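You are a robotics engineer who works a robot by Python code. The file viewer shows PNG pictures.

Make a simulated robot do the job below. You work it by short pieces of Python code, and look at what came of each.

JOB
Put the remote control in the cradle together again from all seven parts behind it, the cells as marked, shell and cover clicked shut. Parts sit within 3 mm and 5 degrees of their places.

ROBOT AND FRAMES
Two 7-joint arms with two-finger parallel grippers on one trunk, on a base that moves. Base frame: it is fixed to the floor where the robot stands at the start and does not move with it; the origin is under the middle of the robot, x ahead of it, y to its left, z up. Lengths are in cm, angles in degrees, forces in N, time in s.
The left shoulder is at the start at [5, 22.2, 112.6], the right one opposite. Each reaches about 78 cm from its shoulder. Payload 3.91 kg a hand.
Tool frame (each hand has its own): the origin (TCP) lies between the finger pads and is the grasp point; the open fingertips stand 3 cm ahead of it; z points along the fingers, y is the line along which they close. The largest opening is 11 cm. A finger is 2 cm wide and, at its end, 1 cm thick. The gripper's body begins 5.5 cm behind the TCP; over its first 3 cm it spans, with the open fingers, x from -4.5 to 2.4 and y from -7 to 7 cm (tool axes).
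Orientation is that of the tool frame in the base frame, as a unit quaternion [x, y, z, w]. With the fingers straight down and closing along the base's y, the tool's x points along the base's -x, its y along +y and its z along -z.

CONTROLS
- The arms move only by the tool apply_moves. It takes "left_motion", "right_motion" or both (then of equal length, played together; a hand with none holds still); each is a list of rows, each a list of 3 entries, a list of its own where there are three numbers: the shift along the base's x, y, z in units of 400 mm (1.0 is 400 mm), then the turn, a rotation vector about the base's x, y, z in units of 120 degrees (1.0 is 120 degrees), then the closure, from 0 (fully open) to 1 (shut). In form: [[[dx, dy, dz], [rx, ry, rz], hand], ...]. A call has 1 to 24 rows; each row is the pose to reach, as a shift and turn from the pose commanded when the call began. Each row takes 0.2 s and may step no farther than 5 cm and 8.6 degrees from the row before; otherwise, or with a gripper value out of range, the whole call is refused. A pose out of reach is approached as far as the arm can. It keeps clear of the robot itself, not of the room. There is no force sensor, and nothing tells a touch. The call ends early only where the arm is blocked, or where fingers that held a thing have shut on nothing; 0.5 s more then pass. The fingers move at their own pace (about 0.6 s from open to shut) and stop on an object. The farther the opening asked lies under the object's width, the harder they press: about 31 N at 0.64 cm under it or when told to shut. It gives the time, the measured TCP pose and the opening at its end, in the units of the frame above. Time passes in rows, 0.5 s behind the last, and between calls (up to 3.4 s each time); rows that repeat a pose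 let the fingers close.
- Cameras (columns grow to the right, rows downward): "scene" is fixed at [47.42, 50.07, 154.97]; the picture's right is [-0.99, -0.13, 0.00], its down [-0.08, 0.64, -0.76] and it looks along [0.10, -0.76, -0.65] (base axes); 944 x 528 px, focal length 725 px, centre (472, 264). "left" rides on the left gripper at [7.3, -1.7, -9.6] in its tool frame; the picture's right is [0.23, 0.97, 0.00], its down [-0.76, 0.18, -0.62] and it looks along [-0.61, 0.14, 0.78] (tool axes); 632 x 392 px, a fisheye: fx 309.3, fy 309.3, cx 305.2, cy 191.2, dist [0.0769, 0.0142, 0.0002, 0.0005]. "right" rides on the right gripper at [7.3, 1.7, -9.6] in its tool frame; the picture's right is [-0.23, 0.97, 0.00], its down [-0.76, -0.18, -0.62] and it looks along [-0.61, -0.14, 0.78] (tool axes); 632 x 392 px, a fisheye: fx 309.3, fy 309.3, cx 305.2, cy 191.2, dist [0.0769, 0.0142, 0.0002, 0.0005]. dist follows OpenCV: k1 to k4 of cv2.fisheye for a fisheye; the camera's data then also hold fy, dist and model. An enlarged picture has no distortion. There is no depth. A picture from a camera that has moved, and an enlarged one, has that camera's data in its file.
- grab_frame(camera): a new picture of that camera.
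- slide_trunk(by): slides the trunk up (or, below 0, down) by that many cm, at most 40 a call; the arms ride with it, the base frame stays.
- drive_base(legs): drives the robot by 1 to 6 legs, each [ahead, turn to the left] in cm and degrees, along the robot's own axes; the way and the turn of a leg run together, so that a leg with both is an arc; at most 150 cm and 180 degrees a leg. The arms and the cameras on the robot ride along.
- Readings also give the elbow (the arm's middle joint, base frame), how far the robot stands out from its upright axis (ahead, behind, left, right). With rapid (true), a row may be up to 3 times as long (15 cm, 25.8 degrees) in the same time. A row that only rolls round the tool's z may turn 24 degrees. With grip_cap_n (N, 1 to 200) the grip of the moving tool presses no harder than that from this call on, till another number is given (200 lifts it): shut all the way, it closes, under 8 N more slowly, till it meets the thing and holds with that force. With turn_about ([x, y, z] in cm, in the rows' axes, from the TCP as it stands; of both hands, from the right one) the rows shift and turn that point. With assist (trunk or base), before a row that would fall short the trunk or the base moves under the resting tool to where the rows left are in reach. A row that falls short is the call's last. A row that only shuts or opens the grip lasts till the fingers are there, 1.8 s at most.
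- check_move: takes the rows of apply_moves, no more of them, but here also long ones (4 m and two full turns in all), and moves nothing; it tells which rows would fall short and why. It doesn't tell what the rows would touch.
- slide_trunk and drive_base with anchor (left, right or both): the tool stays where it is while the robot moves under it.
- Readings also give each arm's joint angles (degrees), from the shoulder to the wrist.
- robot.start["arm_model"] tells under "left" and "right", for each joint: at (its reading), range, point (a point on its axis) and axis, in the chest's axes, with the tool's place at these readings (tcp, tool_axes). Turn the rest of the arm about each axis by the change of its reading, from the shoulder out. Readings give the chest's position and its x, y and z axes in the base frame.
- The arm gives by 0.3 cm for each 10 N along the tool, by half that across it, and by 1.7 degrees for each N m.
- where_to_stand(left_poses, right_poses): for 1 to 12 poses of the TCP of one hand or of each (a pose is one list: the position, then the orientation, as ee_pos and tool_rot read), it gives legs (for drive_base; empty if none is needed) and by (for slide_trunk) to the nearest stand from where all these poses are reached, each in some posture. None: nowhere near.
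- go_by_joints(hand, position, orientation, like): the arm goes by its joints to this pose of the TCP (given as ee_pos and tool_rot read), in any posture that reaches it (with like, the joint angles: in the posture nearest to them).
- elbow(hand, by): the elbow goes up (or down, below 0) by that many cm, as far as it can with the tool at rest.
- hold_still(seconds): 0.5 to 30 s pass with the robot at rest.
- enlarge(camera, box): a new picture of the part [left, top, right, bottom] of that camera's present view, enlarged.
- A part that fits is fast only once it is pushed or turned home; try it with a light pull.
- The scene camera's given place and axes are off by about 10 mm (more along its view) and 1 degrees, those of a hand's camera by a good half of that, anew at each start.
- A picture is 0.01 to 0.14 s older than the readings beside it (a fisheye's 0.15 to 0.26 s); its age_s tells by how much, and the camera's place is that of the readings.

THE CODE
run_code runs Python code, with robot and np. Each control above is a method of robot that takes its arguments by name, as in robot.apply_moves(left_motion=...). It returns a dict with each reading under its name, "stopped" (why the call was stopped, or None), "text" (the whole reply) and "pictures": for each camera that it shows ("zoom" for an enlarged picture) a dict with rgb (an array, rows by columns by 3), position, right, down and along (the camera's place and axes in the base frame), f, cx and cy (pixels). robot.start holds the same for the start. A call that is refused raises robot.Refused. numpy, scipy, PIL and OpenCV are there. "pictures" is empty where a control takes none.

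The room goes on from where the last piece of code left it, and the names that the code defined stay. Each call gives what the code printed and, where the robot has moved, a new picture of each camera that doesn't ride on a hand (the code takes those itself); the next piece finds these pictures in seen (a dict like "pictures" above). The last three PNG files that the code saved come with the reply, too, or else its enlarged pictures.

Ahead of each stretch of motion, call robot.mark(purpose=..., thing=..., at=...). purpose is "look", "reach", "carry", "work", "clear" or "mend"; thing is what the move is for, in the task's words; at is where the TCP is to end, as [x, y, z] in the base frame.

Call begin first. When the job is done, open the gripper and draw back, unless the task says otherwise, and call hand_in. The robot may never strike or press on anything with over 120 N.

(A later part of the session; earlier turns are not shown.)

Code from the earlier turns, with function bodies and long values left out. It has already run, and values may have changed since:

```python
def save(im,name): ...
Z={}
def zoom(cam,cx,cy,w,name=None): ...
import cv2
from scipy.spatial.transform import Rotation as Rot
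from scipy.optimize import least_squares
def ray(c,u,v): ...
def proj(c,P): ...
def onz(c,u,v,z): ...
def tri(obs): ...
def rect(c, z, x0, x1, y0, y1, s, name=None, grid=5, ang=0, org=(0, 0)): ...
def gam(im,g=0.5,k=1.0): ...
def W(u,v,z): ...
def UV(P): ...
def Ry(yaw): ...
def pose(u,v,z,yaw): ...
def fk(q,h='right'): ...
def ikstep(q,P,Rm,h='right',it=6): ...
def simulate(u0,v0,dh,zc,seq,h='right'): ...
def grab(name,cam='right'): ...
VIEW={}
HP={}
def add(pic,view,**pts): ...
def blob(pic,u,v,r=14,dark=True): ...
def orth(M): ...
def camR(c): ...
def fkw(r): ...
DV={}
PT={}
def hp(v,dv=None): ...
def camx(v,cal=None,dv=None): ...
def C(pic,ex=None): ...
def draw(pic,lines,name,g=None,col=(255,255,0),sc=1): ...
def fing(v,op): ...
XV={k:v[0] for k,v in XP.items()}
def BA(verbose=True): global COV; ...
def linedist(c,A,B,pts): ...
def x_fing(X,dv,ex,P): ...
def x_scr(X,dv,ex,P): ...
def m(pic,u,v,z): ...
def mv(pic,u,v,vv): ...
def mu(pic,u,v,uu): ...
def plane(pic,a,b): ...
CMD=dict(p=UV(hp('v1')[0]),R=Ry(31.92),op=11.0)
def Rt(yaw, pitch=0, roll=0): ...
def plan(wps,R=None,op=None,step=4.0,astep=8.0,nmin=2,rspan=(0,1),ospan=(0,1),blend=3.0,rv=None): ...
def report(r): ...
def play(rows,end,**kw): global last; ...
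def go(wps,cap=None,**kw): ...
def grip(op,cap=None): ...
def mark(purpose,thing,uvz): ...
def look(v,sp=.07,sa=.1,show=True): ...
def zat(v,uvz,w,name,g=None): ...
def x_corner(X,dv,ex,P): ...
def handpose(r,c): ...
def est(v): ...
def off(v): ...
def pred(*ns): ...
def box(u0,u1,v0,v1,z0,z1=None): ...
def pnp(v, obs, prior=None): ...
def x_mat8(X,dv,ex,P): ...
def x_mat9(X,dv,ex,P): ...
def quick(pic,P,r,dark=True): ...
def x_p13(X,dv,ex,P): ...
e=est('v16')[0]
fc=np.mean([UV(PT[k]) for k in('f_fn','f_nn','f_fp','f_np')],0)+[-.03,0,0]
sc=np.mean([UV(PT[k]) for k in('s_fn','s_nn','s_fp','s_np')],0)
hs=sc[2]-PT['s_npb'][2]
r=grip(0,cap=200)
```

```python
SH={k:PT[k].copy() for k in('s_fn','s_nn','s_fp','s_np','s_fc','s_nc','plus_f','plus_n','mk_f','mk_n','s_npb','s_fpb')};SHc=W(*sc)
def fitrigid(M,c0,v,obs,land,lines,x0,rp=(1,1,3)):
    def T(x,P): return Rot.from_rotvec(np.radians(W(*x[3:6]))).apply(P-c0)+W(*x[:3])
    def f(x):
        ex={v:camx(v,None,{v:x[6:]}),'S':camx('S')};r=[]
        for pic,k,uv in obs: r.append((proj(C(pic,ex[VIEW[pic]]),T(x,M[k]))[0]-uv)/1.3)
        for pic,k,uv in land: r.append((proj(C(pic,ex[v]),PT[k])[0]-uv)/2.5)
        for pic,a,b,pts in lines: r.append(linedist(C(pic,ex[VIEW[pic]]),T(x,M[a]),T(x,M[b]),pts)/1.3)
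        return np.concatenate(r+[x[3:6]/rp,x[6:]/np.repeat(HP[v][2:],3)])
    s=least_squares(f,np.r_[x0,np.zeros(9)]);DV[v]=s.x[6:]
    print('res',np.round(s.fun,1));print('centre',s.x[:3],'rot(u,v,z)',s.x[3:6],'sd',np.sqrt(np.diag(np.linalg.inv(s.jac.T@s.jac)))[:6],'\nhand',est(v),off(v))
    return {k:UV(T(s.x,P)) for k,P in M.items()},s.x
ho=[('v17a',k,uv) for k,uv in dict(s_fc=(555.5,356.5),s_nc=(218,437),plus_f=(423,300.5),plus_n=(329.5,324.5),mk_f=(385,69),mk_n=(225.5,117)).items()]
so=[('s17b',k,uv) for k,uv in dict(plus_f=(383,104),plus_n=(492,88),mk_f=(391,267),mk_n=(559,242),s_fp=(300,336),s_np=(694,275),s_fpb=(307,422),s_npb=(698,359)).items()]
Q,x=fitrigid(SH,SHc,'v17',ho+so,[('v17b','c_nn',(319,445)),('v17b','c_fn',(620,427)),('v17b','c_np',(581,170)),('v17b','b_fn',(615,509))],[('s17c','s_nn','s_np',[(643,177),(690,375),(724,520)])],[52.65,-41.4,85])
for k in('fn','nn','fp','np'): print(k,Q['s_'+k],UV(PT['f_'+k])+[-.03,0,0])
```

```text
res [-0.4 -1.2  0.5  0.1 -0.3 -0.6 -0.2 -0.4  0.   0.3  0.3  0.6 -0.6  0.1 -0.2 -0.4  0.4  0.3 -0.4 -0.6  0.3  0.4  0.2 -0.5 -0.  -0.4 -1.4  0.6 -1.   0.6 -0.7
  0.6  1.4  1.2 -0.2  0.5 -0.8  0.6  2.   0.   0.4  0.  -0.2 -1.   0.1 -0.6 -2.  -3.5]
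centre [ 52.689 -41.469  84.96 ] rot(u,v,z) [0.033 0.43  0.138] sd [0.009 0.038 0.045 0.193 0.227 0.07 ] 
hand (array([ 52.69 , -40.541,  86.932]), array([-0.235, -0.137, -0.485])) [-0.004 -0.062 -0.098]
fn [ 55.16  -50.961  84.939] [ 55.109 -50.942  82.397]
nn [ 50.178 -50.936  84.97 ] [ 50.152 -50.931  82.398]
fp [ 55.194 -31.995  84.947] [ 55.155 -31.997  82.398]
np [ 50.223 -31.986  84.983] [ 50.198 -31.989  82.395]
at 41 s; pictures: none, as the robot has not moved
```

```python
p=CMD['p'];go([p+[-.03,0,-.15],p+[-.03,0,-1.0]],step=.35,blend=.1)
look('v18',show=False);zat('v18',(52.65,-35.8,83.6),190,'v18a',(.7,1.6));zat('S',(52.7,-34,83.5),90,'s18b',(.7,1.7))
```

```text
t 42.5 stopped None | uvz [ 52.657 -40.458  86.02 ] cmd [ 52.664 -40.478  86.03 ] rot err(uvz) [0.093 0.066 0.315] open 4.91 
   elbow [ 26.87  -50.753 112.96 ] q [85.0, 121.8, -105.2, 133.1, -101.5, 74.0, -64.3] chest [23.95, 6.75, 112.62] fk [ 52.659 -40.582  86.029]
by cam [ 52.632 -40.622  85.919] [ 0.154 -0.055  0.195]
at 43 s; pictures: scene, v18a.png, s18b.png
```

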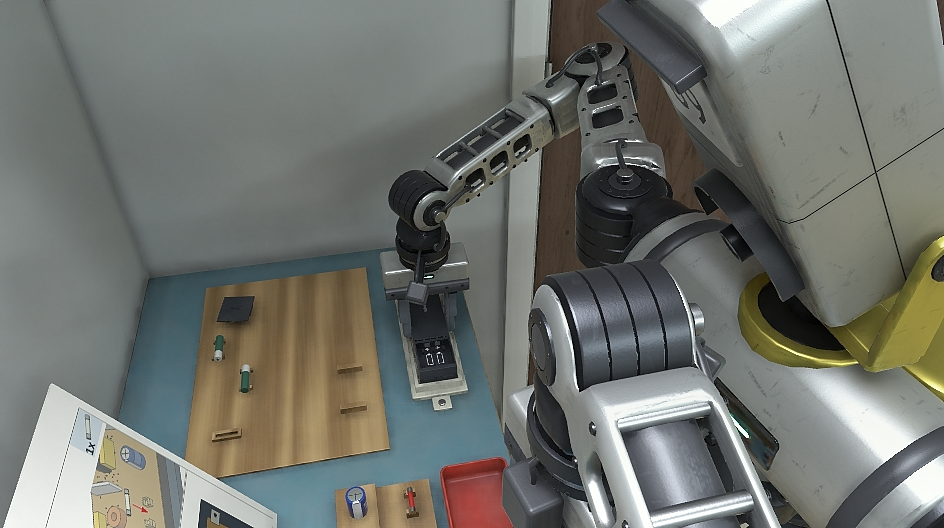

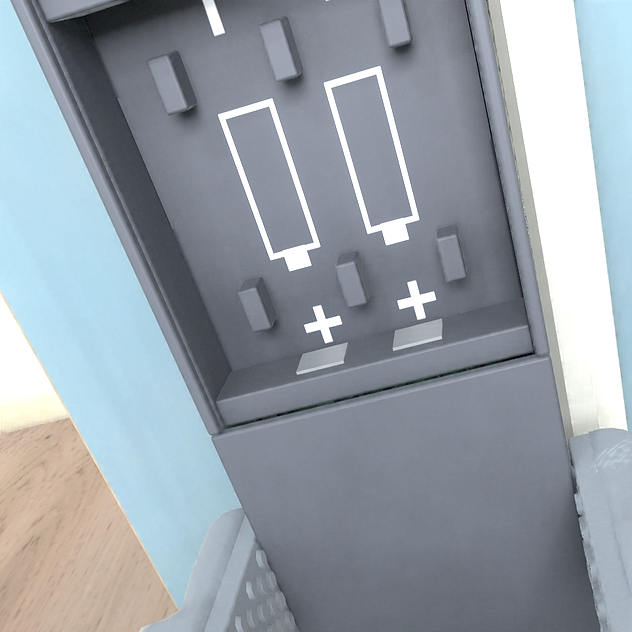

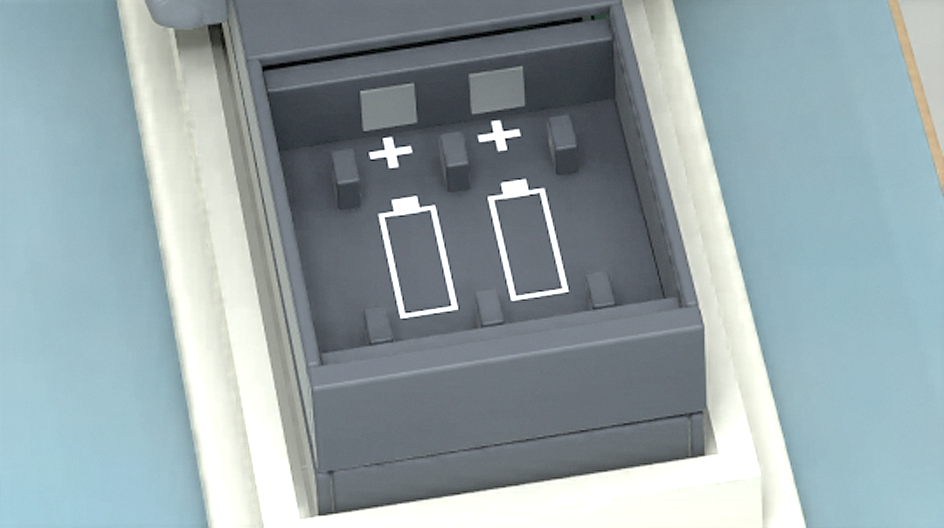

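```python
pS=CMD['p'].copy()
mark('work','rear shell of the remote control',pS)
go([pS+[0,0,-1.05]],step=.3)
look('v19',show=False);zat('v19',(52.65,-35.8,83.6),190,'v19a',(.7,1.6));zat('S',(52.7,-34,83.5),90,'s19b',(.7,1.7))
```

```text
t 43.7 stopped None | uvz [ 52.632 -40.407  85.87 ] cmd [ 52.664 -40.478  84.98 ] rot err(uvz) [ 0.066 -0.093  0.315] open 4.91 
   elbow [ 27.211 -50.839 113.32 ] q [84.7, 121.4, -105.6, 132.6, -101.8, 73.4, -64.3] chest [23.75, 6.83, 112.65] fk [ 52.622 -40.609  85.871]
by cam [ 52.528 -40.571  85.833] [ 0.021 -0.146  0.222]
at 44 s; pictures: scene, v19a.png, s19b.png
```

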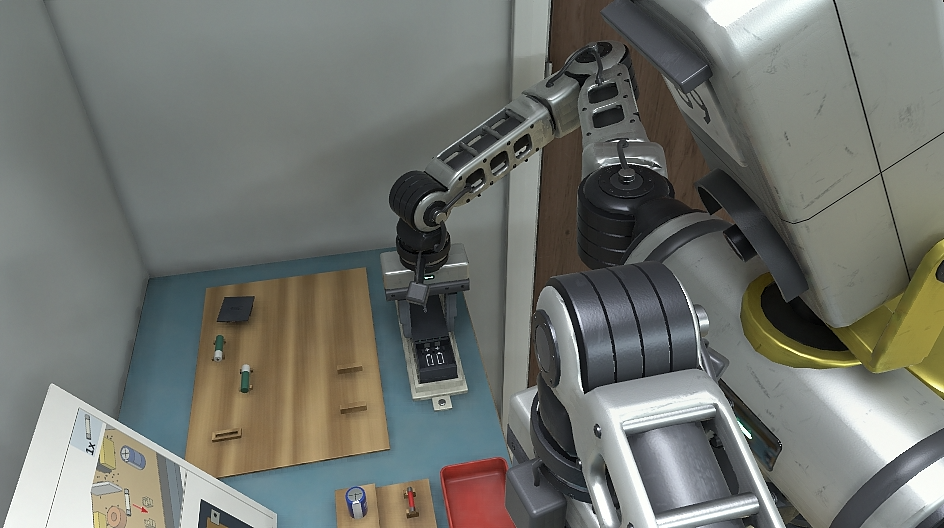

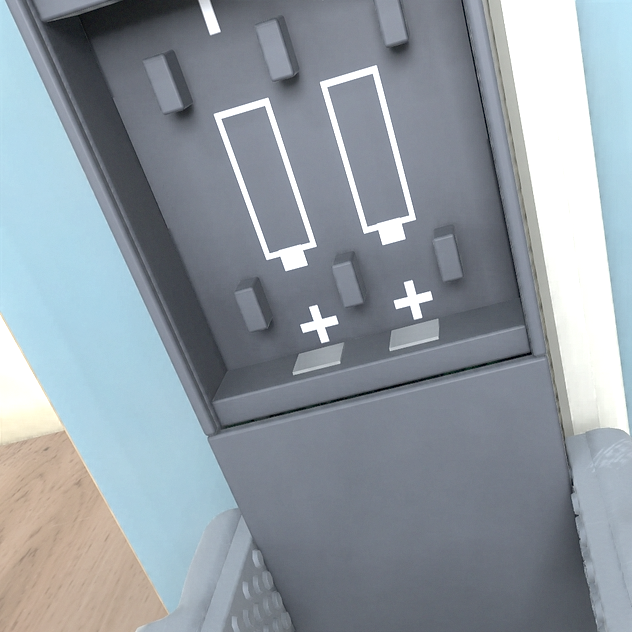

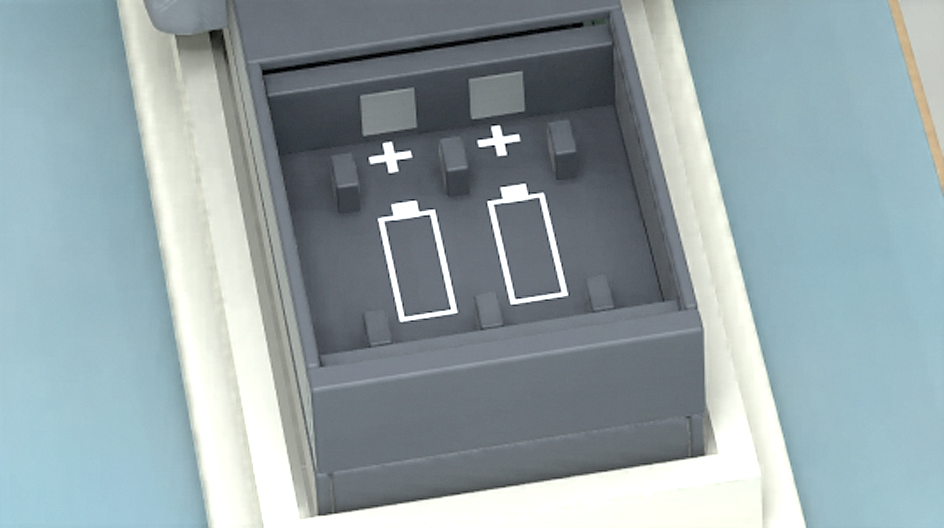

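```python
go([pS+[0,0,.25]],step=.45)
zat('S',(52.7,-34,83.5),90,'s20b',(.7,1.7))
```

```text
t 45.0 stopped None | uvz [ 52.661 -40.417  86.17 ] cmd [ 52.664 -40.478  86.28 ] rot err(uvz) [0.    0.    0.155] open 4.91 
   elbow [ 26.844 -50.522 112.85 ] q [85.2, 122.0, -104.5, 133.3, -101.1, 74.8, -64.4] chest [24.01, 6.8, 112.44] fk [ 52.748 -40.572  86.194]
at 45 s; pictures: scene, s20b.png
```

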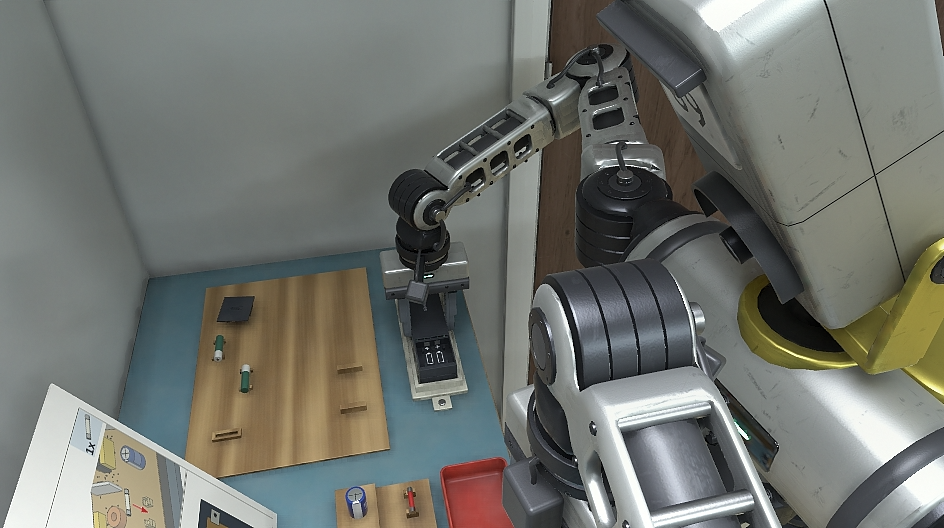

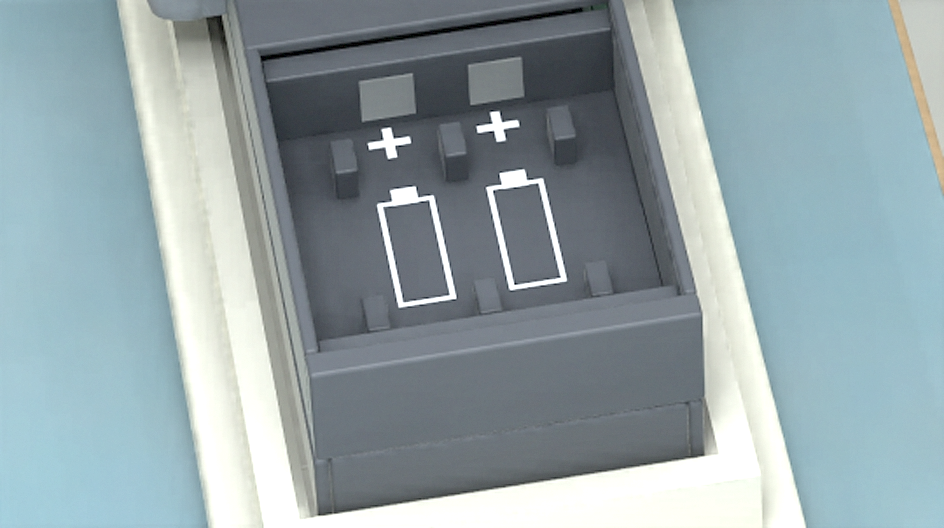

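```python
for v in('v18','v19'): HP.pop(v)
print(UV(PT['cell1m']),UV(PT['cell2p']),PT['b_fn'][2])
zc=PT['plus_f'][2];zt=sc[2]
def rel(P): 
    a=np.radians(.27);d=P-sc;return np.array([d[0]*np.cos(a)-d[1]*np.sin(a),d[1],d[2]])
for n,p in dict(floor_n=(240,371),floor_f=(527,297),fl_side_n=(120,95),fl_side_f=(485,70),post_mid_p=(291,16),post_mid_p2=(268,23),post_n_p=(163,58),post_n_p2=(185,52),post_mid_n=(363,252),post_f_n=(467,226)).items(): print(n,rel(m('v16a',*p,zc)))
print('posts top',[rel(UV(tri([(C('v16a'),*a),(C('h1comp'),*b)])[0])) for a,b in[((267,37),(420,318)),((282,84),(384,319)),((353,310),(207,320)),((375,304),(214,335))]])
print('ledge',[rel(UV(tri([(C('v16a'),*a),(C('h1comp'),*b)])[0])) for a,b in[((224,403),(93,212)),((534,326),(207,474)),((52,21),(398,210)),((231,428),(63,211)),((541,354),(186,479))]])
print('opening',[rel(m('h1comp',*p,zt)) for p in[(415,208),(511,479),(57,210),(178,479)]],[rel(m('shell2',*p,zt)) for p in[(275,424),(653,366),(280,103),(641,49)]])
def cyl(u,v0,v1,z,r=.525):
    t=np.linspace(0,2*np.pi,25)
    return [[W(u+r*np.cos(a),v,z+r*np.sin(a)) for a in t] for v in(v0,v1)]
c1=UV(PT['cell1m']);c2=UV(PT['cell2p'])
draw('v16b',cyl(c1[0],c1[1],c1[1]-4.35,c1[2])+cyl(c2[0],c2[1]-.1,c2[1]-4.45,c2[2]),'o1',sc=1.4);
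draw('h1cell',cyl(c1[0],c1[1],c1[1]-4.35,c1[2])+cyl(c2[0],c2[1]-.1,c2[1]-4.45,c2[2]),'o2',sc=1.4);
```

```text
[ 78.256 -36.297  80.869] [ 82.139 -42.792  80.869] 80.36652343983292
floor_n [-2.264  4.117 -1.355]
floor_f [ 2.243  4.117 -1.355]
fl_side_n [-2.294  7.884 -1.355]
fl_side_f [ 2.288  6.992 -1.355]
post_mid_p [ 0.125  8.117 -1.355]
post_mid_p2 [-0.174  8.121 -1.355]
post_n_p [-1.581  8.111 -1.355]
post_n_p2 [-1.288  8.1   -1.355]
post_mid_n [ 0.118  5.303 -1.355]
post_f_n [ 1.627  5.272 -1.355]
posts top [array([-0.122,  8.041, -0.905]), array([-0.129,  7.533, -0.832]), array([-0.156,  4.751, -0.793]), array([ 0.148,  4.715, -0.882])]
ledge [array([-2.23 ,  4.159, -0.134]), array([ 2.269,  4.089, -0.216]), array([-2.229,  8.771, -0.112]), array([-2.274,  3.782, -0.07 ]), array([ 2.3  ,  3.746, -0.126])]
opening [array([-2.3  ,  9.108,  0.   ]), array([2.286, 9.109, 0.   ]), array([-2.32 ,  3.749,  0.   ]), array([2.234, 3.729, 0.   ])] [array([2.305, 9.089, 0.   ]), array([-2.323,  9.112,  0.   ]), array([2.306, 3.702, 0.   ]), array([-2.306,  3.712,  0.   ])]
at 45 s; pictures: o1.png, o2.png
```

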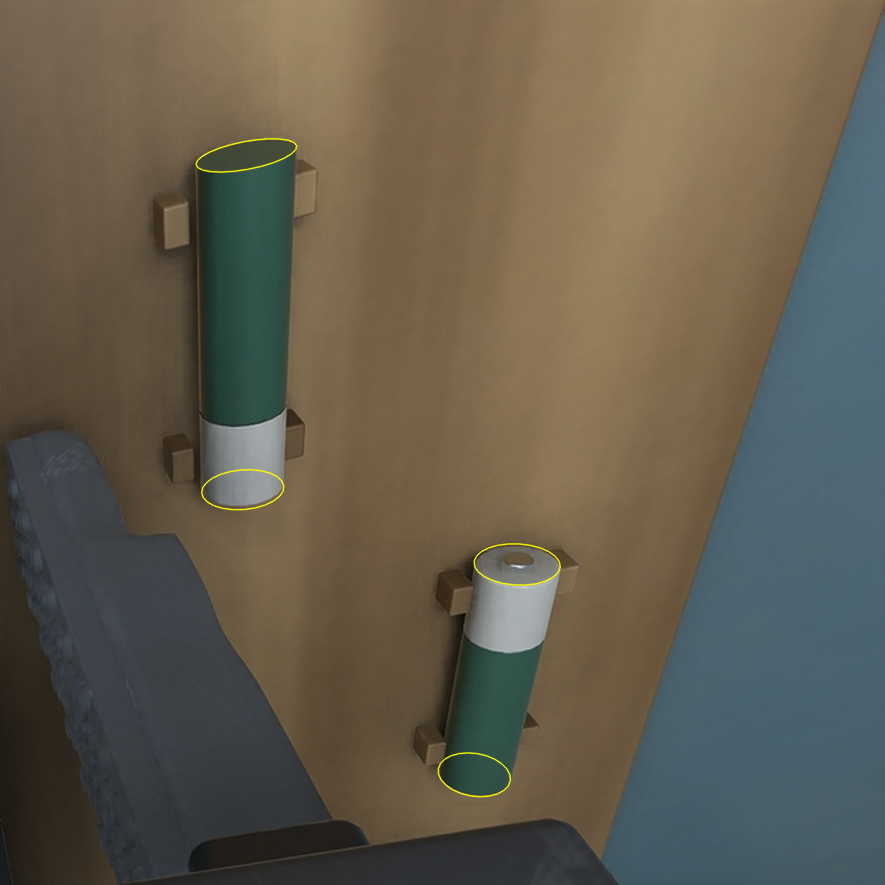

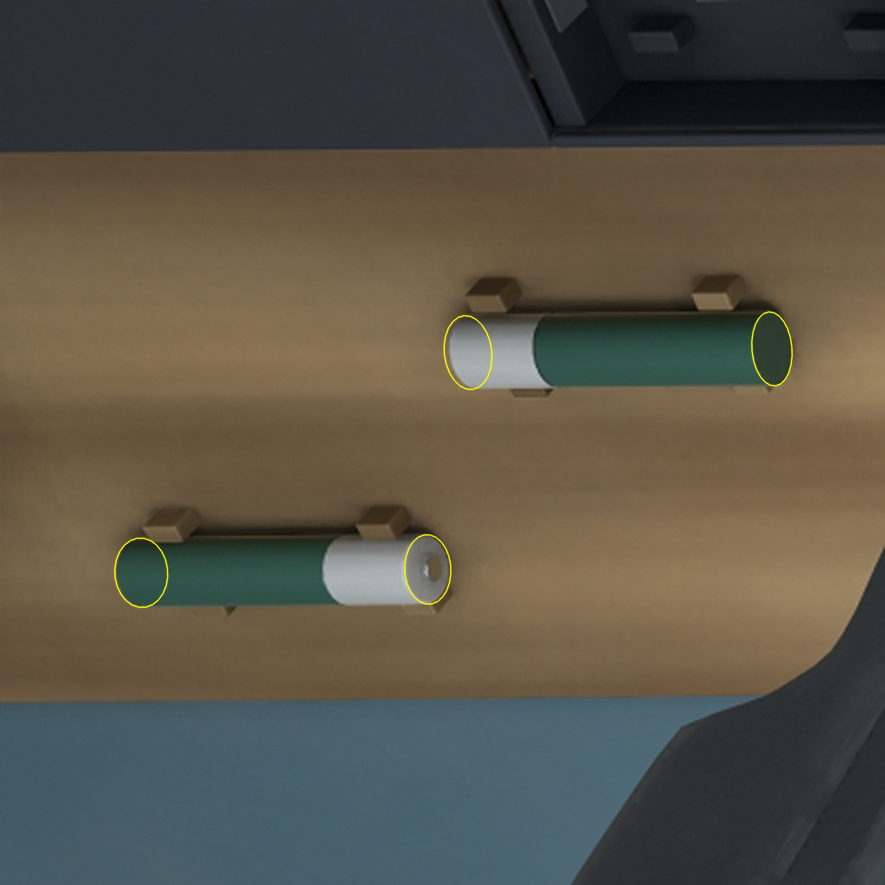

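```python
mark('carry','remote control into the cradle',pS)
go([pS+[0,0,-.08]],step=.4)
p=CMD['p'].copy()
mark('clear','rear shell of the remote control',p+[0,0,3])
grip(6.0)
tg=np.array([78.25,-38.52,80.88-.24+3]);o=np.array([.03,-.07,-.12])
mark('reach','first cell',tg)
go([p+[0,0,4.5],tg-o+[0,0,5.5],tg-o],op=2.4,R=Rt(-90.2),ospan=(.35,.7),blend=2.6,step=3.5)
look('v21',show=False);zat('v21',(78.25,-38.3,81),130,'v21a');zat('S',(52.7,-42,83),200,'s21a',(.7,1.5));zat('S',(52.7,-34,83.5),90,'s21b',(.7,1.7));pred('v21a')
```

```text
t 45.6 stopped None | uvz [ 52.635 -40.461  85.89 ] cmd [ 52.664 -40.478  85.95 ] rot err(uvz) [0.    0.    0.315] open 4.91 
   elbow [ 26.992 -50.584 113.2  ] q [85.0, 121.7, -105.2, 133.1, -101.6, 74.1, -64.3] chest [23.99, 6.81, 112.46] fk [ 52.73  -40.547  85.87 ]
t 46.1 stopped None | uvz [ 52.637 -40.546  85.93 ] cmd [ 52.664 -40.478  85.95 ] rot err(uvz) [0.    0.    0.062] open 6.04 
   elbow [ 26.772 -50.455 113.01 ] q [85.0, 122.0, -105.1, 133.0, -101.5, 74.1, -64.6] chest [24.0, 6.81, 112.45] fk [ 52.689 -40.696  85.895]
t 49.1 stopped None | uvz [ 78.209 -38.585  83.76 ] cmd [ 78.22 -38.45  83.76] rot err(uvz) [ 0.066 -0.093  0.165] open 2.44 
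   elbow [ 51.431 -46.445 110.75 ] q [80.8, 71.9, -96.9, 79.4, -89.8, 74.1, -69.3] chest [23.88, 6.86, 112.55] fk [ 78.152 -38.415  83.639]
by cam [ 78.089 -38.612  83.762] [0.011 0.102 0.066]
v21a {'cell1m': [269, 139]}
at 49 s; pictures: scene, v21a.png, s21a.png, s21b.png
```

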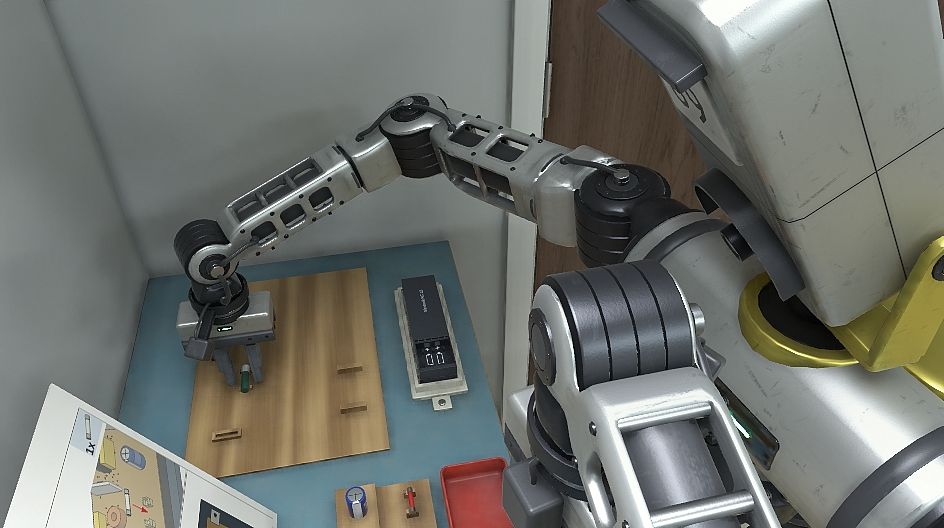

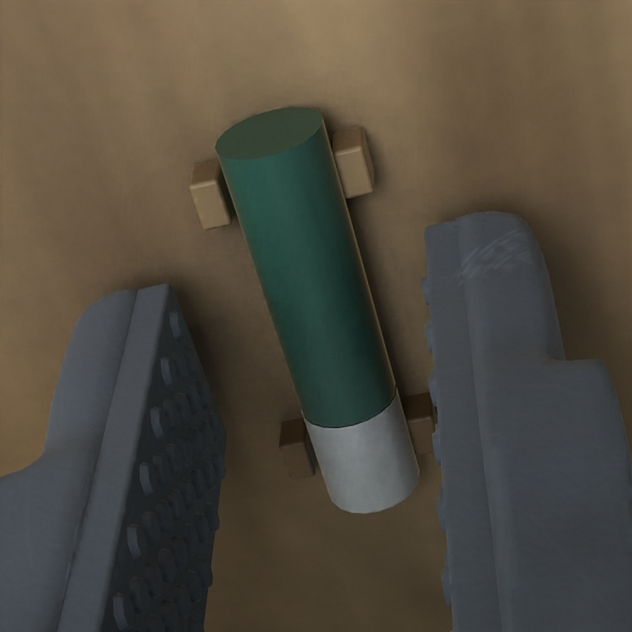

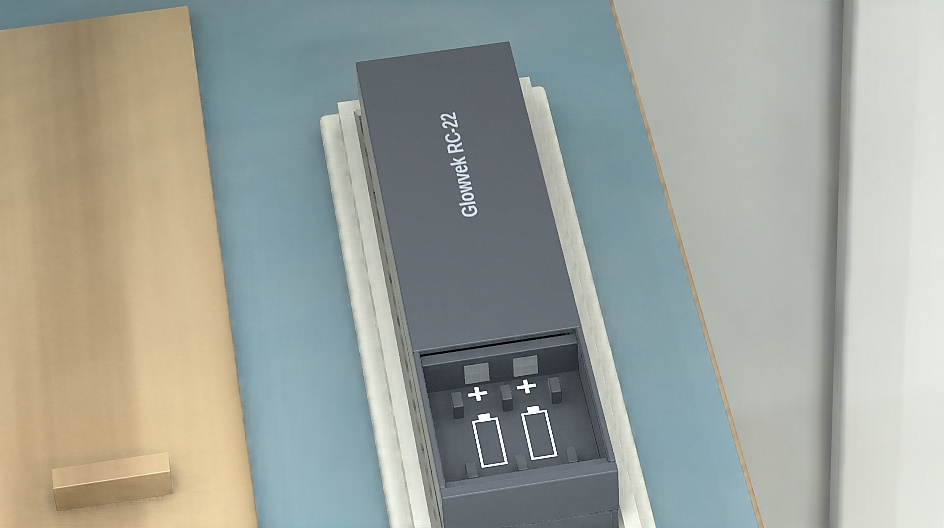

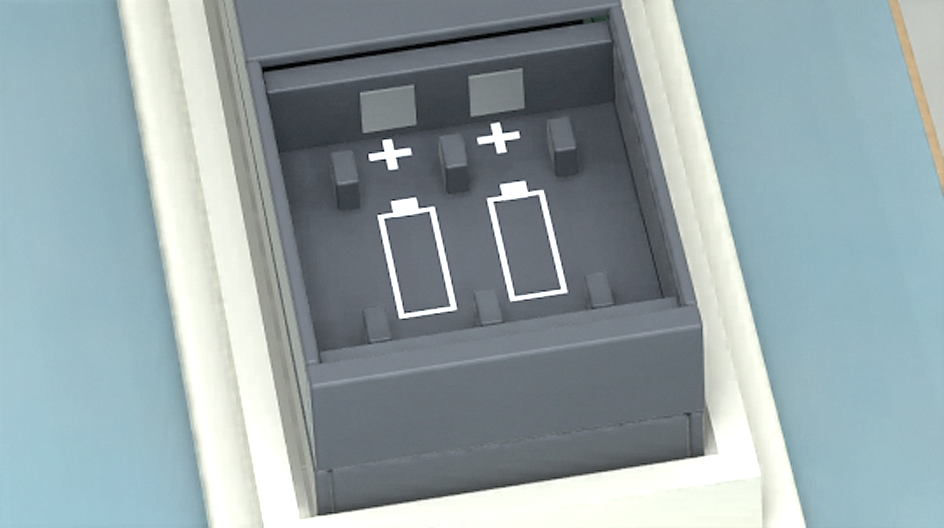

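```python
ZT=82.397+1.56;ZF=ZT-1.355
cs=[m('s21a',*p,ZT) for p in[(356,62),(510,41)]]+[m('s21b',*p,ZT) for p in[(312,385),(700,324)]];print(np.array(cs))
pl=[m('s21b',390,154.5,ZF),m('s21b',498.5,138,ZF)];print(pl,rel(UV(SH['plus_f'])),rel(UV(SH['plus_n'])))
def cellfit(pic,x0,v=None,show=None):
    # silhouette fit of a cell (green + white body) in table axes: centre, yaw, pitch; plus end toward -v
    im=Z[pic]['rgb'].astype(float);return im
e=est('v21')[0];print(e)
for z in(80.78,80.88,80.98):
    a=m('v21a',270,133,z);b=m('v21a',372,513,z+.5);w0=m('v21a',216,146,z);w1=m('v21a',323,119,z);print(z,a,b,a[1]-b[1],w1[0]-w0[0])
print([ (m('v21a',*a,80.366+.5),m('v16b',*b,80.366+.5)) for a,b in[((204,229),(114,180)),((191,186),(110,150)),((371,191),(226,151)),((281,444),(118,322))]])
```

```text
[[ 55.142 -51.024  83.957]
 [ 50.151 -51.031  83.957]
 [ 55.091 -32.065  83.957]
 [ 50.154 -32.078  83.957]]
[array([ 53.403, -37.076,  82.602]), array([ 51.957, -37.079,  82.602])] [ 0.775  4.431 -1.355] [-0.673  4.438 -1.356]
[ 78.15  -38.561  83.737]
80.78 [ 78.269 -36.283  80.78 ] [ 78.219 -40.546  81.28 ] 4.262414987264663 1.0463183612276907
80.88 [ 78.286 -36.242  80.88 ] [ 78.237 -40.468  81.38 ] 4.226016798301075 1.038129725815594
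80.98 [ 78.303 -36.201  80.98 ] [ 78.255 -40.39   81.48 ] 4.189618609337472 1.0299410904034687
[(array([ 77.386, -37.041,  80.866]), array([ 77.272, -37.135,  80.866])), (array([ 77.404, -36.58 ,  80.866]), array([ 77.227, -36.636,  80.866])), (array([ 79.058, -37.04 ,  80.866]), array([ 79.066, -37.122,  80.866])), (array([ 77.41 , -39.7  ,  80.866]), array([ 77.243, -39.792,  80.866]))]
at 49 s; pictures: none, as the robot has not moved
```

```python
def nudge_grip(d,cap):
    s=(W(*d)/40).tolist();return play([[s,[0,0,0],1-(CMD['op']-.35)/11],[s,[0,0,0],1.0]],dict(p=CMD['p']+d,op=0.0),grip_cap_n=cap)
r=nudge_grip(np.array([.1,0.05,-.06]),12)
BAY=np.array([52.63,-35.10])
if .8<r['right_opening']<1.2:
    p=CMD['p'].copy();tg=np.array([BAY[0]+.61,BAY[1],87.6]);o=np.array([0,-.06,-.08])
    mark('carry','first cell',tg-[0,0,1.4])
    rows,end=plan([p+[0,0,7],tg-o+[0,0,3.2],tg-o],R=Rt(-90.15),blend=3.2,step=3.2)
    t=robot.check_move(right_motion=rows)['text'];print(t)
    if 'every row' in t: play(rows,end)
look('v22',show=False);zat('v22',(53,-34.7,84),150,'v22a',(.7,1.5));zat('S',(52.7,-35.2,84),90,'s22b',(.7,1.5))
```

```text
t 50.4 stopped None | uvz [ 78.248 -38.471  83.72 ] cmd [ 78.32 -38.4   83.7 ] rot err(uvz) [0.147 0.386 0.165] open 0.92 
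   elbow [ 51.805 -46.372 110.71 ] q [80.7, 71.5, -96.9, 78.8, -89.6, 74.4, -69.5] chest [23.86, 6.85, 112.55] fk [ 78.178 -38.417  83.563]
every row is in reach
t 53.7 stopped None | uvz [ 53.357 -35.199  87.59 ] cmd [ 53.24 -35.04  87.68] rot err(uvz) [0.12  0.226 0.115] open 0.92 
   elbow [ 30.165 -51.412 112.86 ] q [86.5, 115.2, -103.5, 140.3, -101.8, 78.3, -50.9] chest [23.84, 6.75, 112.56] fk [ 53.167 -35.156  87.496]
by cam [ 53.299 -35.276  87.554] [0.158 0.117 0.054]
at 54 s; pictures: scene, v22a.png, s22b.png
```

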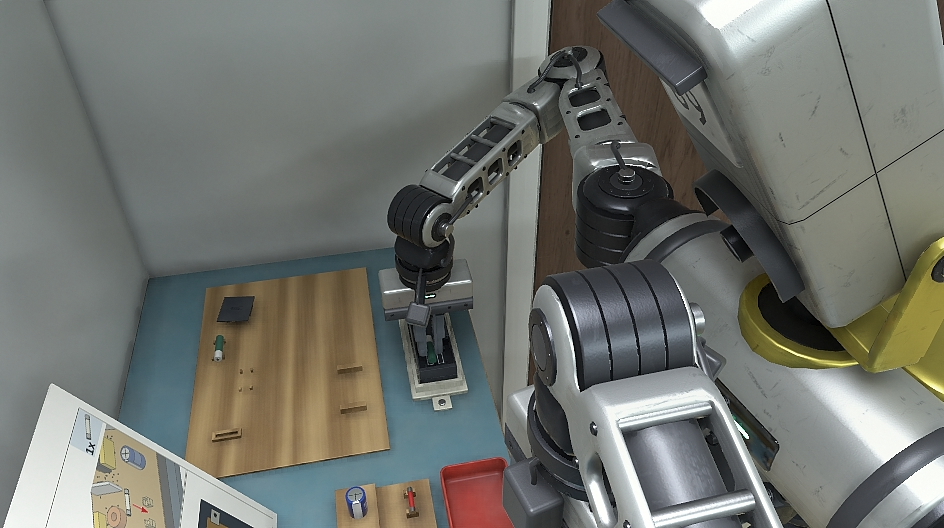

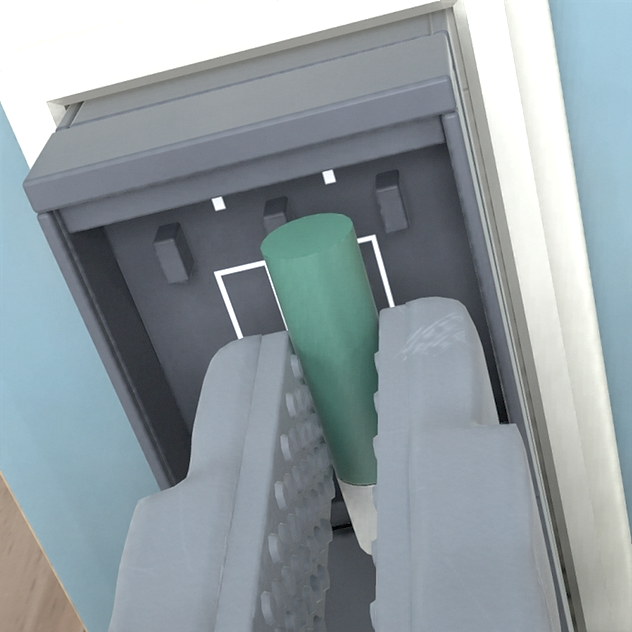

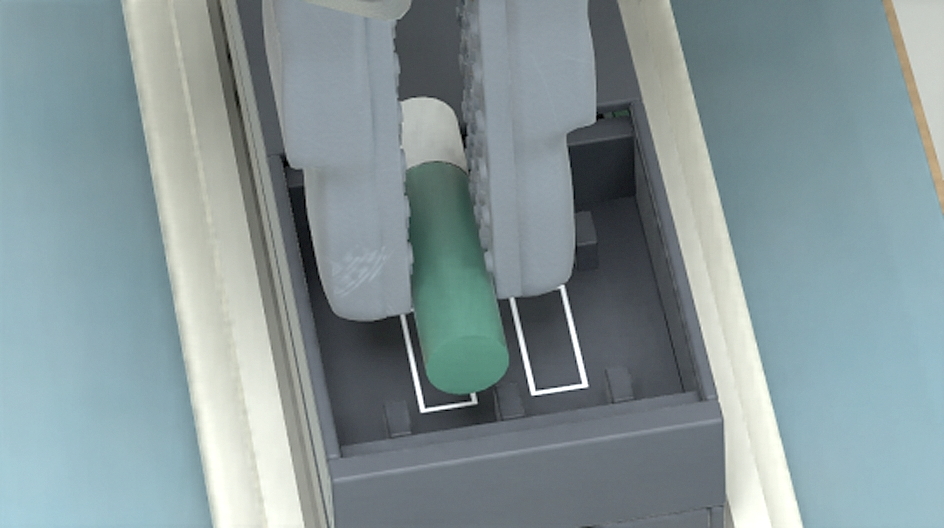

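```python
def place_remote(obs):
    def T(x,P): return Rot.from_euler('z',x[2],degrees=True).apply(P-SHc)+W(x[0],x[1],ZT)
    s=least_squares(lambda x:np.concatenate([proj(C(p),T(x,SH[k]))[0]-uv for p,k,uv in obs]),[52.6,-41.5,0]);print('remote',s.x,np.round(s.fun,1))
    return {k:T(s.x,P) for k,P in SH.items()},s.x
RM,rx=place_remote([('s21a','s_fn',(356,62)),('s21a','s_nn',(510,41)),('s21b','s_fp',(312,385)),('s21b','s_np',(700,324)),('s21b','plus_f',(390,154.5)),('s21b','plus_n',(498.5,138)),('s21b','mk_f',(400,317)),('s21b','mk_n',(566,292))])
pnp('v22',[('v22a',216,273,RM['mk_n']),('v22a',375,237,RM['mk_f']),('v22a',23,183,RM['s_np']),('v22a',451,75,RM['s_fp'])])
e=est('v22')[0];zc_=e[2]-3+.22
print('minus end',UV(tri([(C('v22a'),307.5,236),(C('s22b'),467,364)])[0]),m('v22a',307.5,236,zc_),m('s22b',467,364,zc_))
print('band',m('v22a',362,485.5,zc_+.5),m('s22b',436,161,zc_+.52),'plus top',m('s22b',425,97,zc_+.5))
print('band at pickup',m('v21a',352,426,80.88+.52))
print('ledge',m('v22a',70,233,ZT-.2),m('v22a',443,142,ZT-.2),m('s22b',341,445,ZT-.2),m('s22b',697,390,ZT-.2),'front wall',m('s22b',636,196,ZF),'posts',m('v22a',384,233,ZF+.5),m('v22a',286,197,ZF))
```

```text
remote [ 52.634 -41.528   0.336] [ 0.2  0.2 -0.   0.6 -1.   1.3  1.8  1.3 -0.3 -0.9 -0.1 -0.8 -0.1 -0.3 -0.4 -1.1]
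v22 res [ 0.3 -0.6  0.8 -1.5 -0.4  0.2 -0.8  1.6] 
 est (array([ 53.23 , -35.243,  87.532]), array([ 0.159,  0.164, -0.057])) off [-0.01  -0.203 -0.148]
minus end [ 53.186 -33.251  84.39 ] [ 53.25  -33.097  84.752] [ 53.227 -32.915  84.752]
band [ 53.078 -36.168  85.252] [ 53.118 -35.994  85.272] plus top [ 53.079 -37.182  85.252]
band at pickup [ 78.31  -39.289  81.4  ]
ledge [ 50.343 -32.817  83.757] [ 54.87  -32.798  83.757] [ 54.894 -32.796  83.757] [ 50.335 -32.797  83.757] front wall [ 50.339 -37.418  82.602] posts [ 53.882 -33.989  83.102] [ 52.74  -33.447  82.602]
at 54 s; pictures: none, as the robot has not moved
```

```python
from scipy.spatial import ConvexHull
def greenpts(pic,seed):
    im=Z[pic]['rgb'].astype(float);s=(im[...,1]-im[...,0])/(im.sum(2)+15)
    mk=(cv2.GaussianBlur(s,(0,0),.8)>.11).astype(np.uint8);n,lab=cv2.connectedComponents(mk);mk=(lab==lab[seed[1],seed[0]]).astype(np.uint8)
    cn=max(cv2.findContours(mk,cv2.RETR_EXTERNAL,cv2.CHAIN_APPROX_NONE)[0],key=len)[:,0]+.5
    return cn[::4]
tt=np.linspace(0,2*np.pi,60,endpoint=False)
def ring(x,s,r=.52):
    R=Rot.from_euler('xz',[x[3],x[4]],degrees=True);P=R.apply(np.c_[r*np.cos(tt),np.full(60,s),r*np.sin(tt)])+x[:3]
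    return np.array([W(*p) for p in P])
def hulld(c,P,pts):
    h=ConvexHull(proj(c,P));return (pts@h.equations[:,:2].T+h.equations[:,2]).max(1)
g21=greenpts('v21a',(300,250));g16=greenpts('v16b',(175,200))
s=least_squares(lambda x:np.r_[hulld(C('v21a'),np.r_[ring(np.r_[x[0],x[1],80.88,0,x[2]],2.225,x[4]),ring(np.r_[x[0],x[1],80.88,0,x[2]],x[3],x[4])],g21)],[78.25,-38.5,0,-.8,.52],loss='cauchy');print('at pickup',s.x,np.median(abs(s.fun)))
BAND,RC=s.x[3],s.x[4]
def fitcell(views,x0,zprior):
    G=[(C(p),greenpts(p,sd)) for p,sd in views]
    def f(x):
        P=np.r_[ring(x,2.225,RC),ring(x,BAND,RC)];return np.concatenate([hulld(c,P,g) for c,g in G]+[[(x[2]-zprior)/.1]])
    s=least_squares(f,x0,loss='soft_l1',f_scale=3);s=least_squares(f,s.x,loss='cauchy',f_scale=1)
    print('cell',s.x,'med res',np.median(abs(s.fun)))
    for i,(p,_) in enumerate(views): draw(p,[ring(s.x,a,RC) for a in(2.225,BAND,-2.08)],'o%d'%i,g=(.7,1.5))
    return s.x
xc=fitcell([('v22a',(330,350)),('s22b',(450,280))],[53.2,-35.3,84.7,0,0],84.72)
```

```text
at pickup [ 78.245 -38.78    0.077  -0.526   0.433] 0.7382701243016356
cell [ 53.119 -35.452  84.339  -1.312  -3.54 ] med res 3.613586736528873
at 54 s; pictures: o0.png, o1.png
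```

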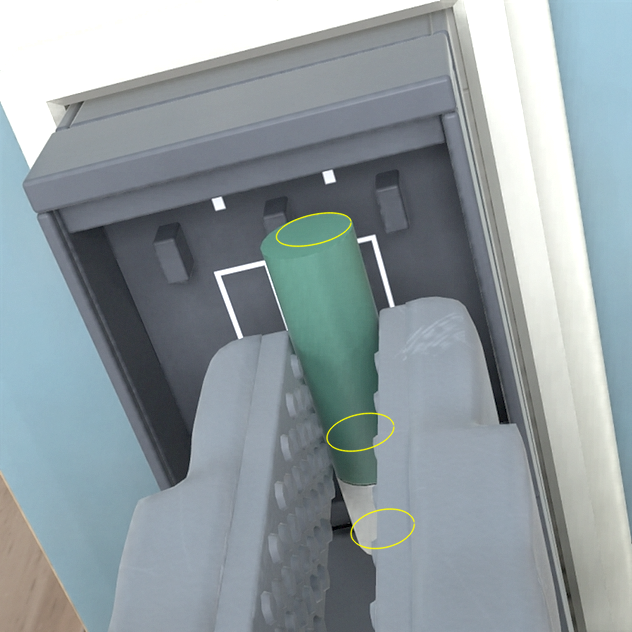

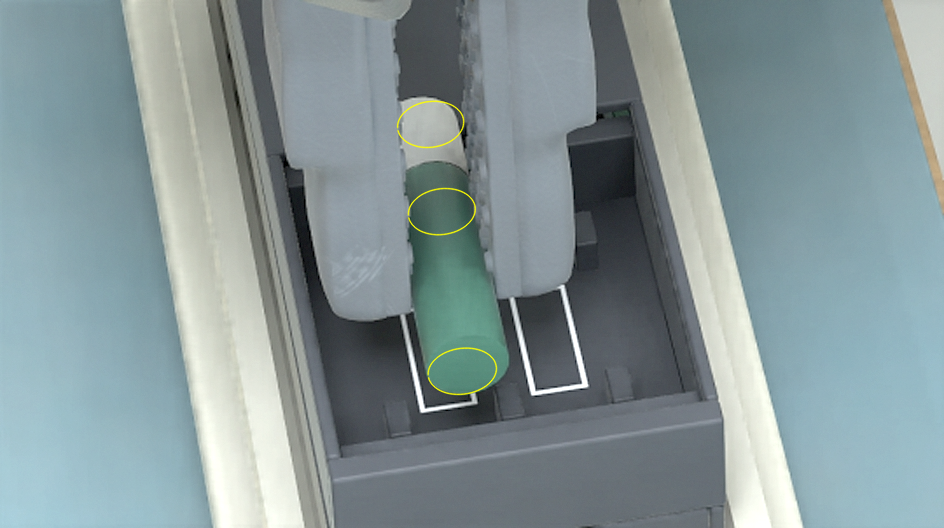

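```python
BAND,RC=-.82,.522
xc=fitcell([('v22a',(330,350)),('s22b',(450,280))],[53.2,-35.3,84.7,0,0],84.72)
for pic,uv in[('s22b',(411,313)),('s22b',(497,299)),('v22a',(378,310)),('v22a',(287,331))]:
    p,R=hp('v22');print(pic,uv,[proj(C(pic),p+R@np.array([XV['wc'],s*(.46+XV['pad']),3]))[0] for s in(1,-1)])
```

```text
cell [ 53.068 -35.52   83.821  13.679  -2.499] med res 2.3373399313373966
s22b (411, 313) [array([408.72 , 304.788]), array([493.763, 291.765])]
s22b (497, 299) [array([408.72 , 304.788]), array([493.763, 291.765])]
v22a (378, 310) [array([379.661, 310.01 ]), array([289.693, 329.842])]
v22a (287, 331) [array([379.661, 310.01 ]), array([289.693, 329.842])]
at 54 s; pictures: o0.png, o1.png
```

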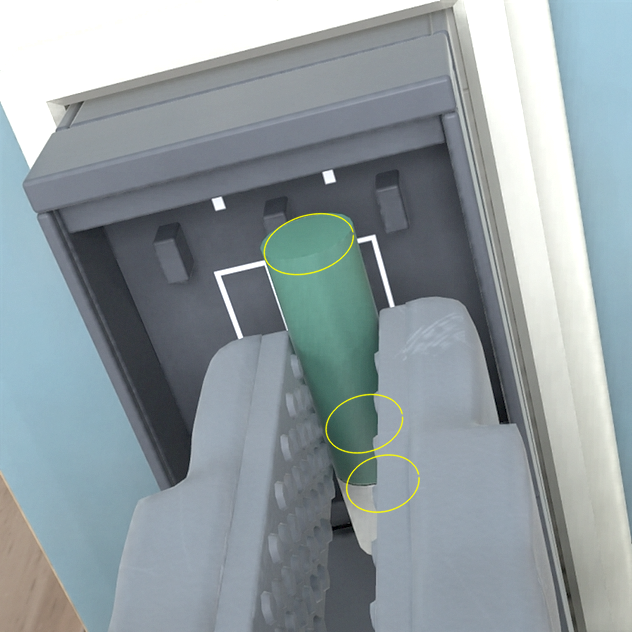

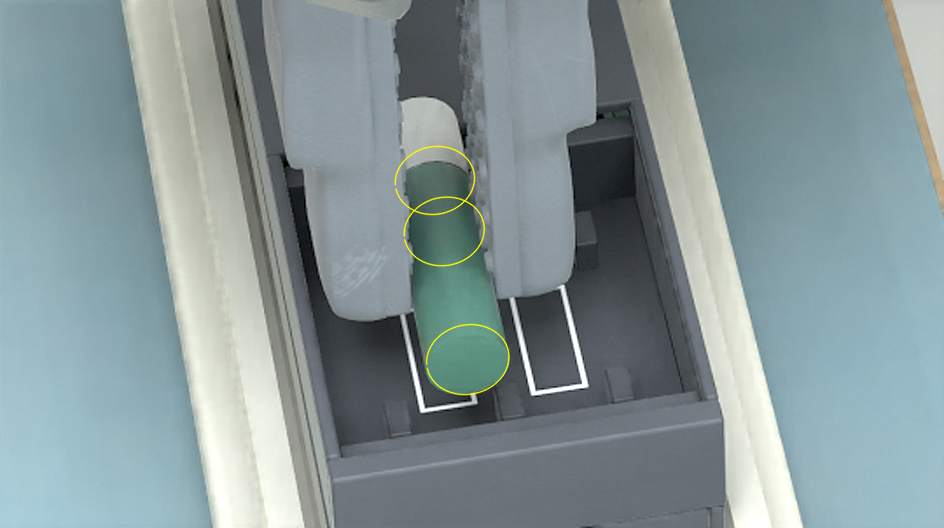

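```python
dv22=DV.pop('v22')
zat('v22',(53,-34.7,84),150,'v22c',(.7,1.5));zat('S',(52.7,-35.2,84),90,'s22c',(.7,1.5));DV['v22']=dv22
for a,b in(('v22a','v22c'),('s22b','s22c')):
    print({k:(Z[a][k],Z[b][k]) for k in('position','cx','cy','f','age_s')})
    A,B=[cv2.cvtColor(Z[n]['rgb'],cv2.COLOR_RGB2GRAY).astype(np.float32) for n in(a,b)]
    sl=np.s_[20:220,60:460] if a[0]=='v' else np.s_[90:400,380:520]
    print(cv2.phaseCorrelate(A[sl],B[sl]))
def curved(c,P,pts):
    q=proj(c,P);a=q;b=np.roll(q,-1,0);pts=np.array(pts,float)[:,None]
    t=np.clip(((pts-a)*(b-a)).sum(2)/((b-a)**2).sum(1),0,1);return np.linalg.norm(pts-a-t[...,None]*(b-a),axis=2).min(1)
def fitcell2(obs,x0,zp,zs=.05):
    def f(x):
        r=[]
        for pic,kind,pts in obs:
            P={'end':ring(x,2.225,RC),'band':ring(x,BAND,RC),'plus':ring(x,-2.03,RC-.02),'side':np.r_[ring(x,2.225,RC),ring(x,-2,RC)]}[kind]
            r.append(hulld(C(pic),P,np.array(pts,float)))
        return np.concatenate(r+[[(x[2]-zp)/zs]])
    s=least_squares(f,x0);print('cell',s.x,np.round(s.fun,1));return s.x
oh=[('v22a','end',[(261,247),(354,225),(300,215),(315,257),(280,259),(335,214)]),('v22a','band',[(345,483),(360,486),(373,485)]),('v22a','side',[(285,325),(377,305),(352,525)]),('v22a','plus',[(368,554)])]
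os_=[('s22b','end',[(426,367),(508,360),(470,335),(463,394)]),('s22b','band',[(410,168),(437,161),(462,169)]),('s22b','plus',[(405,100),(425,97),(448,104)]),('s22b','side',[(461,140),(502,320),(420,335)])]
for o_ in(oh,os_,oh+os_): xc=fitcell2(o_,[53.2,-35.3,84.7,0,0],84.72)
```

```text
{'position': (array([61.16, -8.56, 97.14]), array([61.16, -8.56, 97.14])), 'cx': (390.4, 390.4), 'cy': (547.4, 547.4), 'f': (1222.7, 1222.7), 'age_s': (0.235, 0.235)}
((0.0025320451296977353, 0.010307852539185092), 0.9831243505477906)
{'position': (array([ 47.42,  50.07, 154.97]), array([ 47.42,  50.07, 154.97])), 'cx': (881.1, 881.1), 'cy': (-648.5, -648.5), 'f': (7607.9, 7607.9), 'age_s': (0.089, 0.089)}
((0.02489026924622806, 0.0014432047470052112), 0.9703610493077173)
cell [ 53.252 -35.261  84.866   0.764  -0.576] [ 0.4  0.1  3.1  1.6 -1.1 -0.6  0.8  1.   1.1  0.9  1.1 -0.6 -0.1  2.9]
cell [ 53.208 -35.187  84.726  -0.652  -0.109] [ 0.7 -0.7  0.2  1.4  0.8  0.9 -0.  -0.5 -0.6  0.5 -0.6  1.2 -0.8  0.1]
cell [ 53.177 -35.453  84.489  -0.929  -0.306] [ 1.7  2.1  5.2  3.5  0.4  1.4  4.3  5.3  5.7  1.9  3.1 -0.1  3.   0.1  0.4 -1.7  3.9 -1.1 -1.3 -1.8 -2.5 -2.8 -1.5 -1.3  1.4 -0.7 -4.6]
at 54 s; pictures: v22c.png, s22c.png
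```

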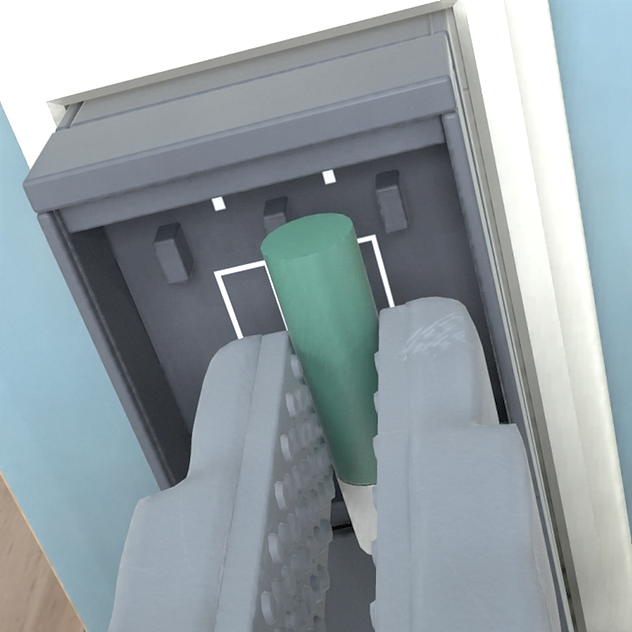

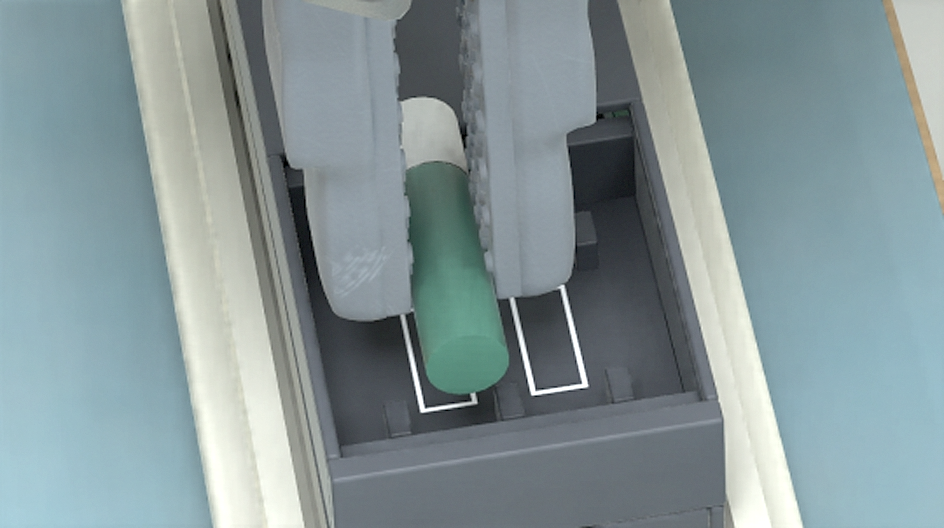

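```python
def settle(rows): return rows+[rows[-1]]
rows,end=plan([CMD['p']+[.02,.12,-.27]],R=Rt(-89.8),step=.4);play(settle(rows),end)
look('v23',show=False);zat('v23',(53,-34.7,84),150,'v23a',(.7,1.5));zat('S',(52.7,-35.2,84),90,'s23b',(.7,1.5))
```

```text
t 54.3 stopped None | uvz [ 53.126 -34.95   87.34 ] cmd [ 53.26 -34.92  87.41] rot err(uvz) [0.053 0.32  0.178] open 0.92 
   elbow [ 30.445 -51.244 112.74 ] q [86.3, 115.0, -103.7, 140.5, -102.2, 78.1, -50.9] chest [23.84, 6.74, 112.56] fk [ 53.119 -35.053  87.384]
by cam [ 53.09  -35.142  87.345] [0.098 0.248 0.13 ]
at 54 s; pictures: scene, v23a.png, s23b.png
```

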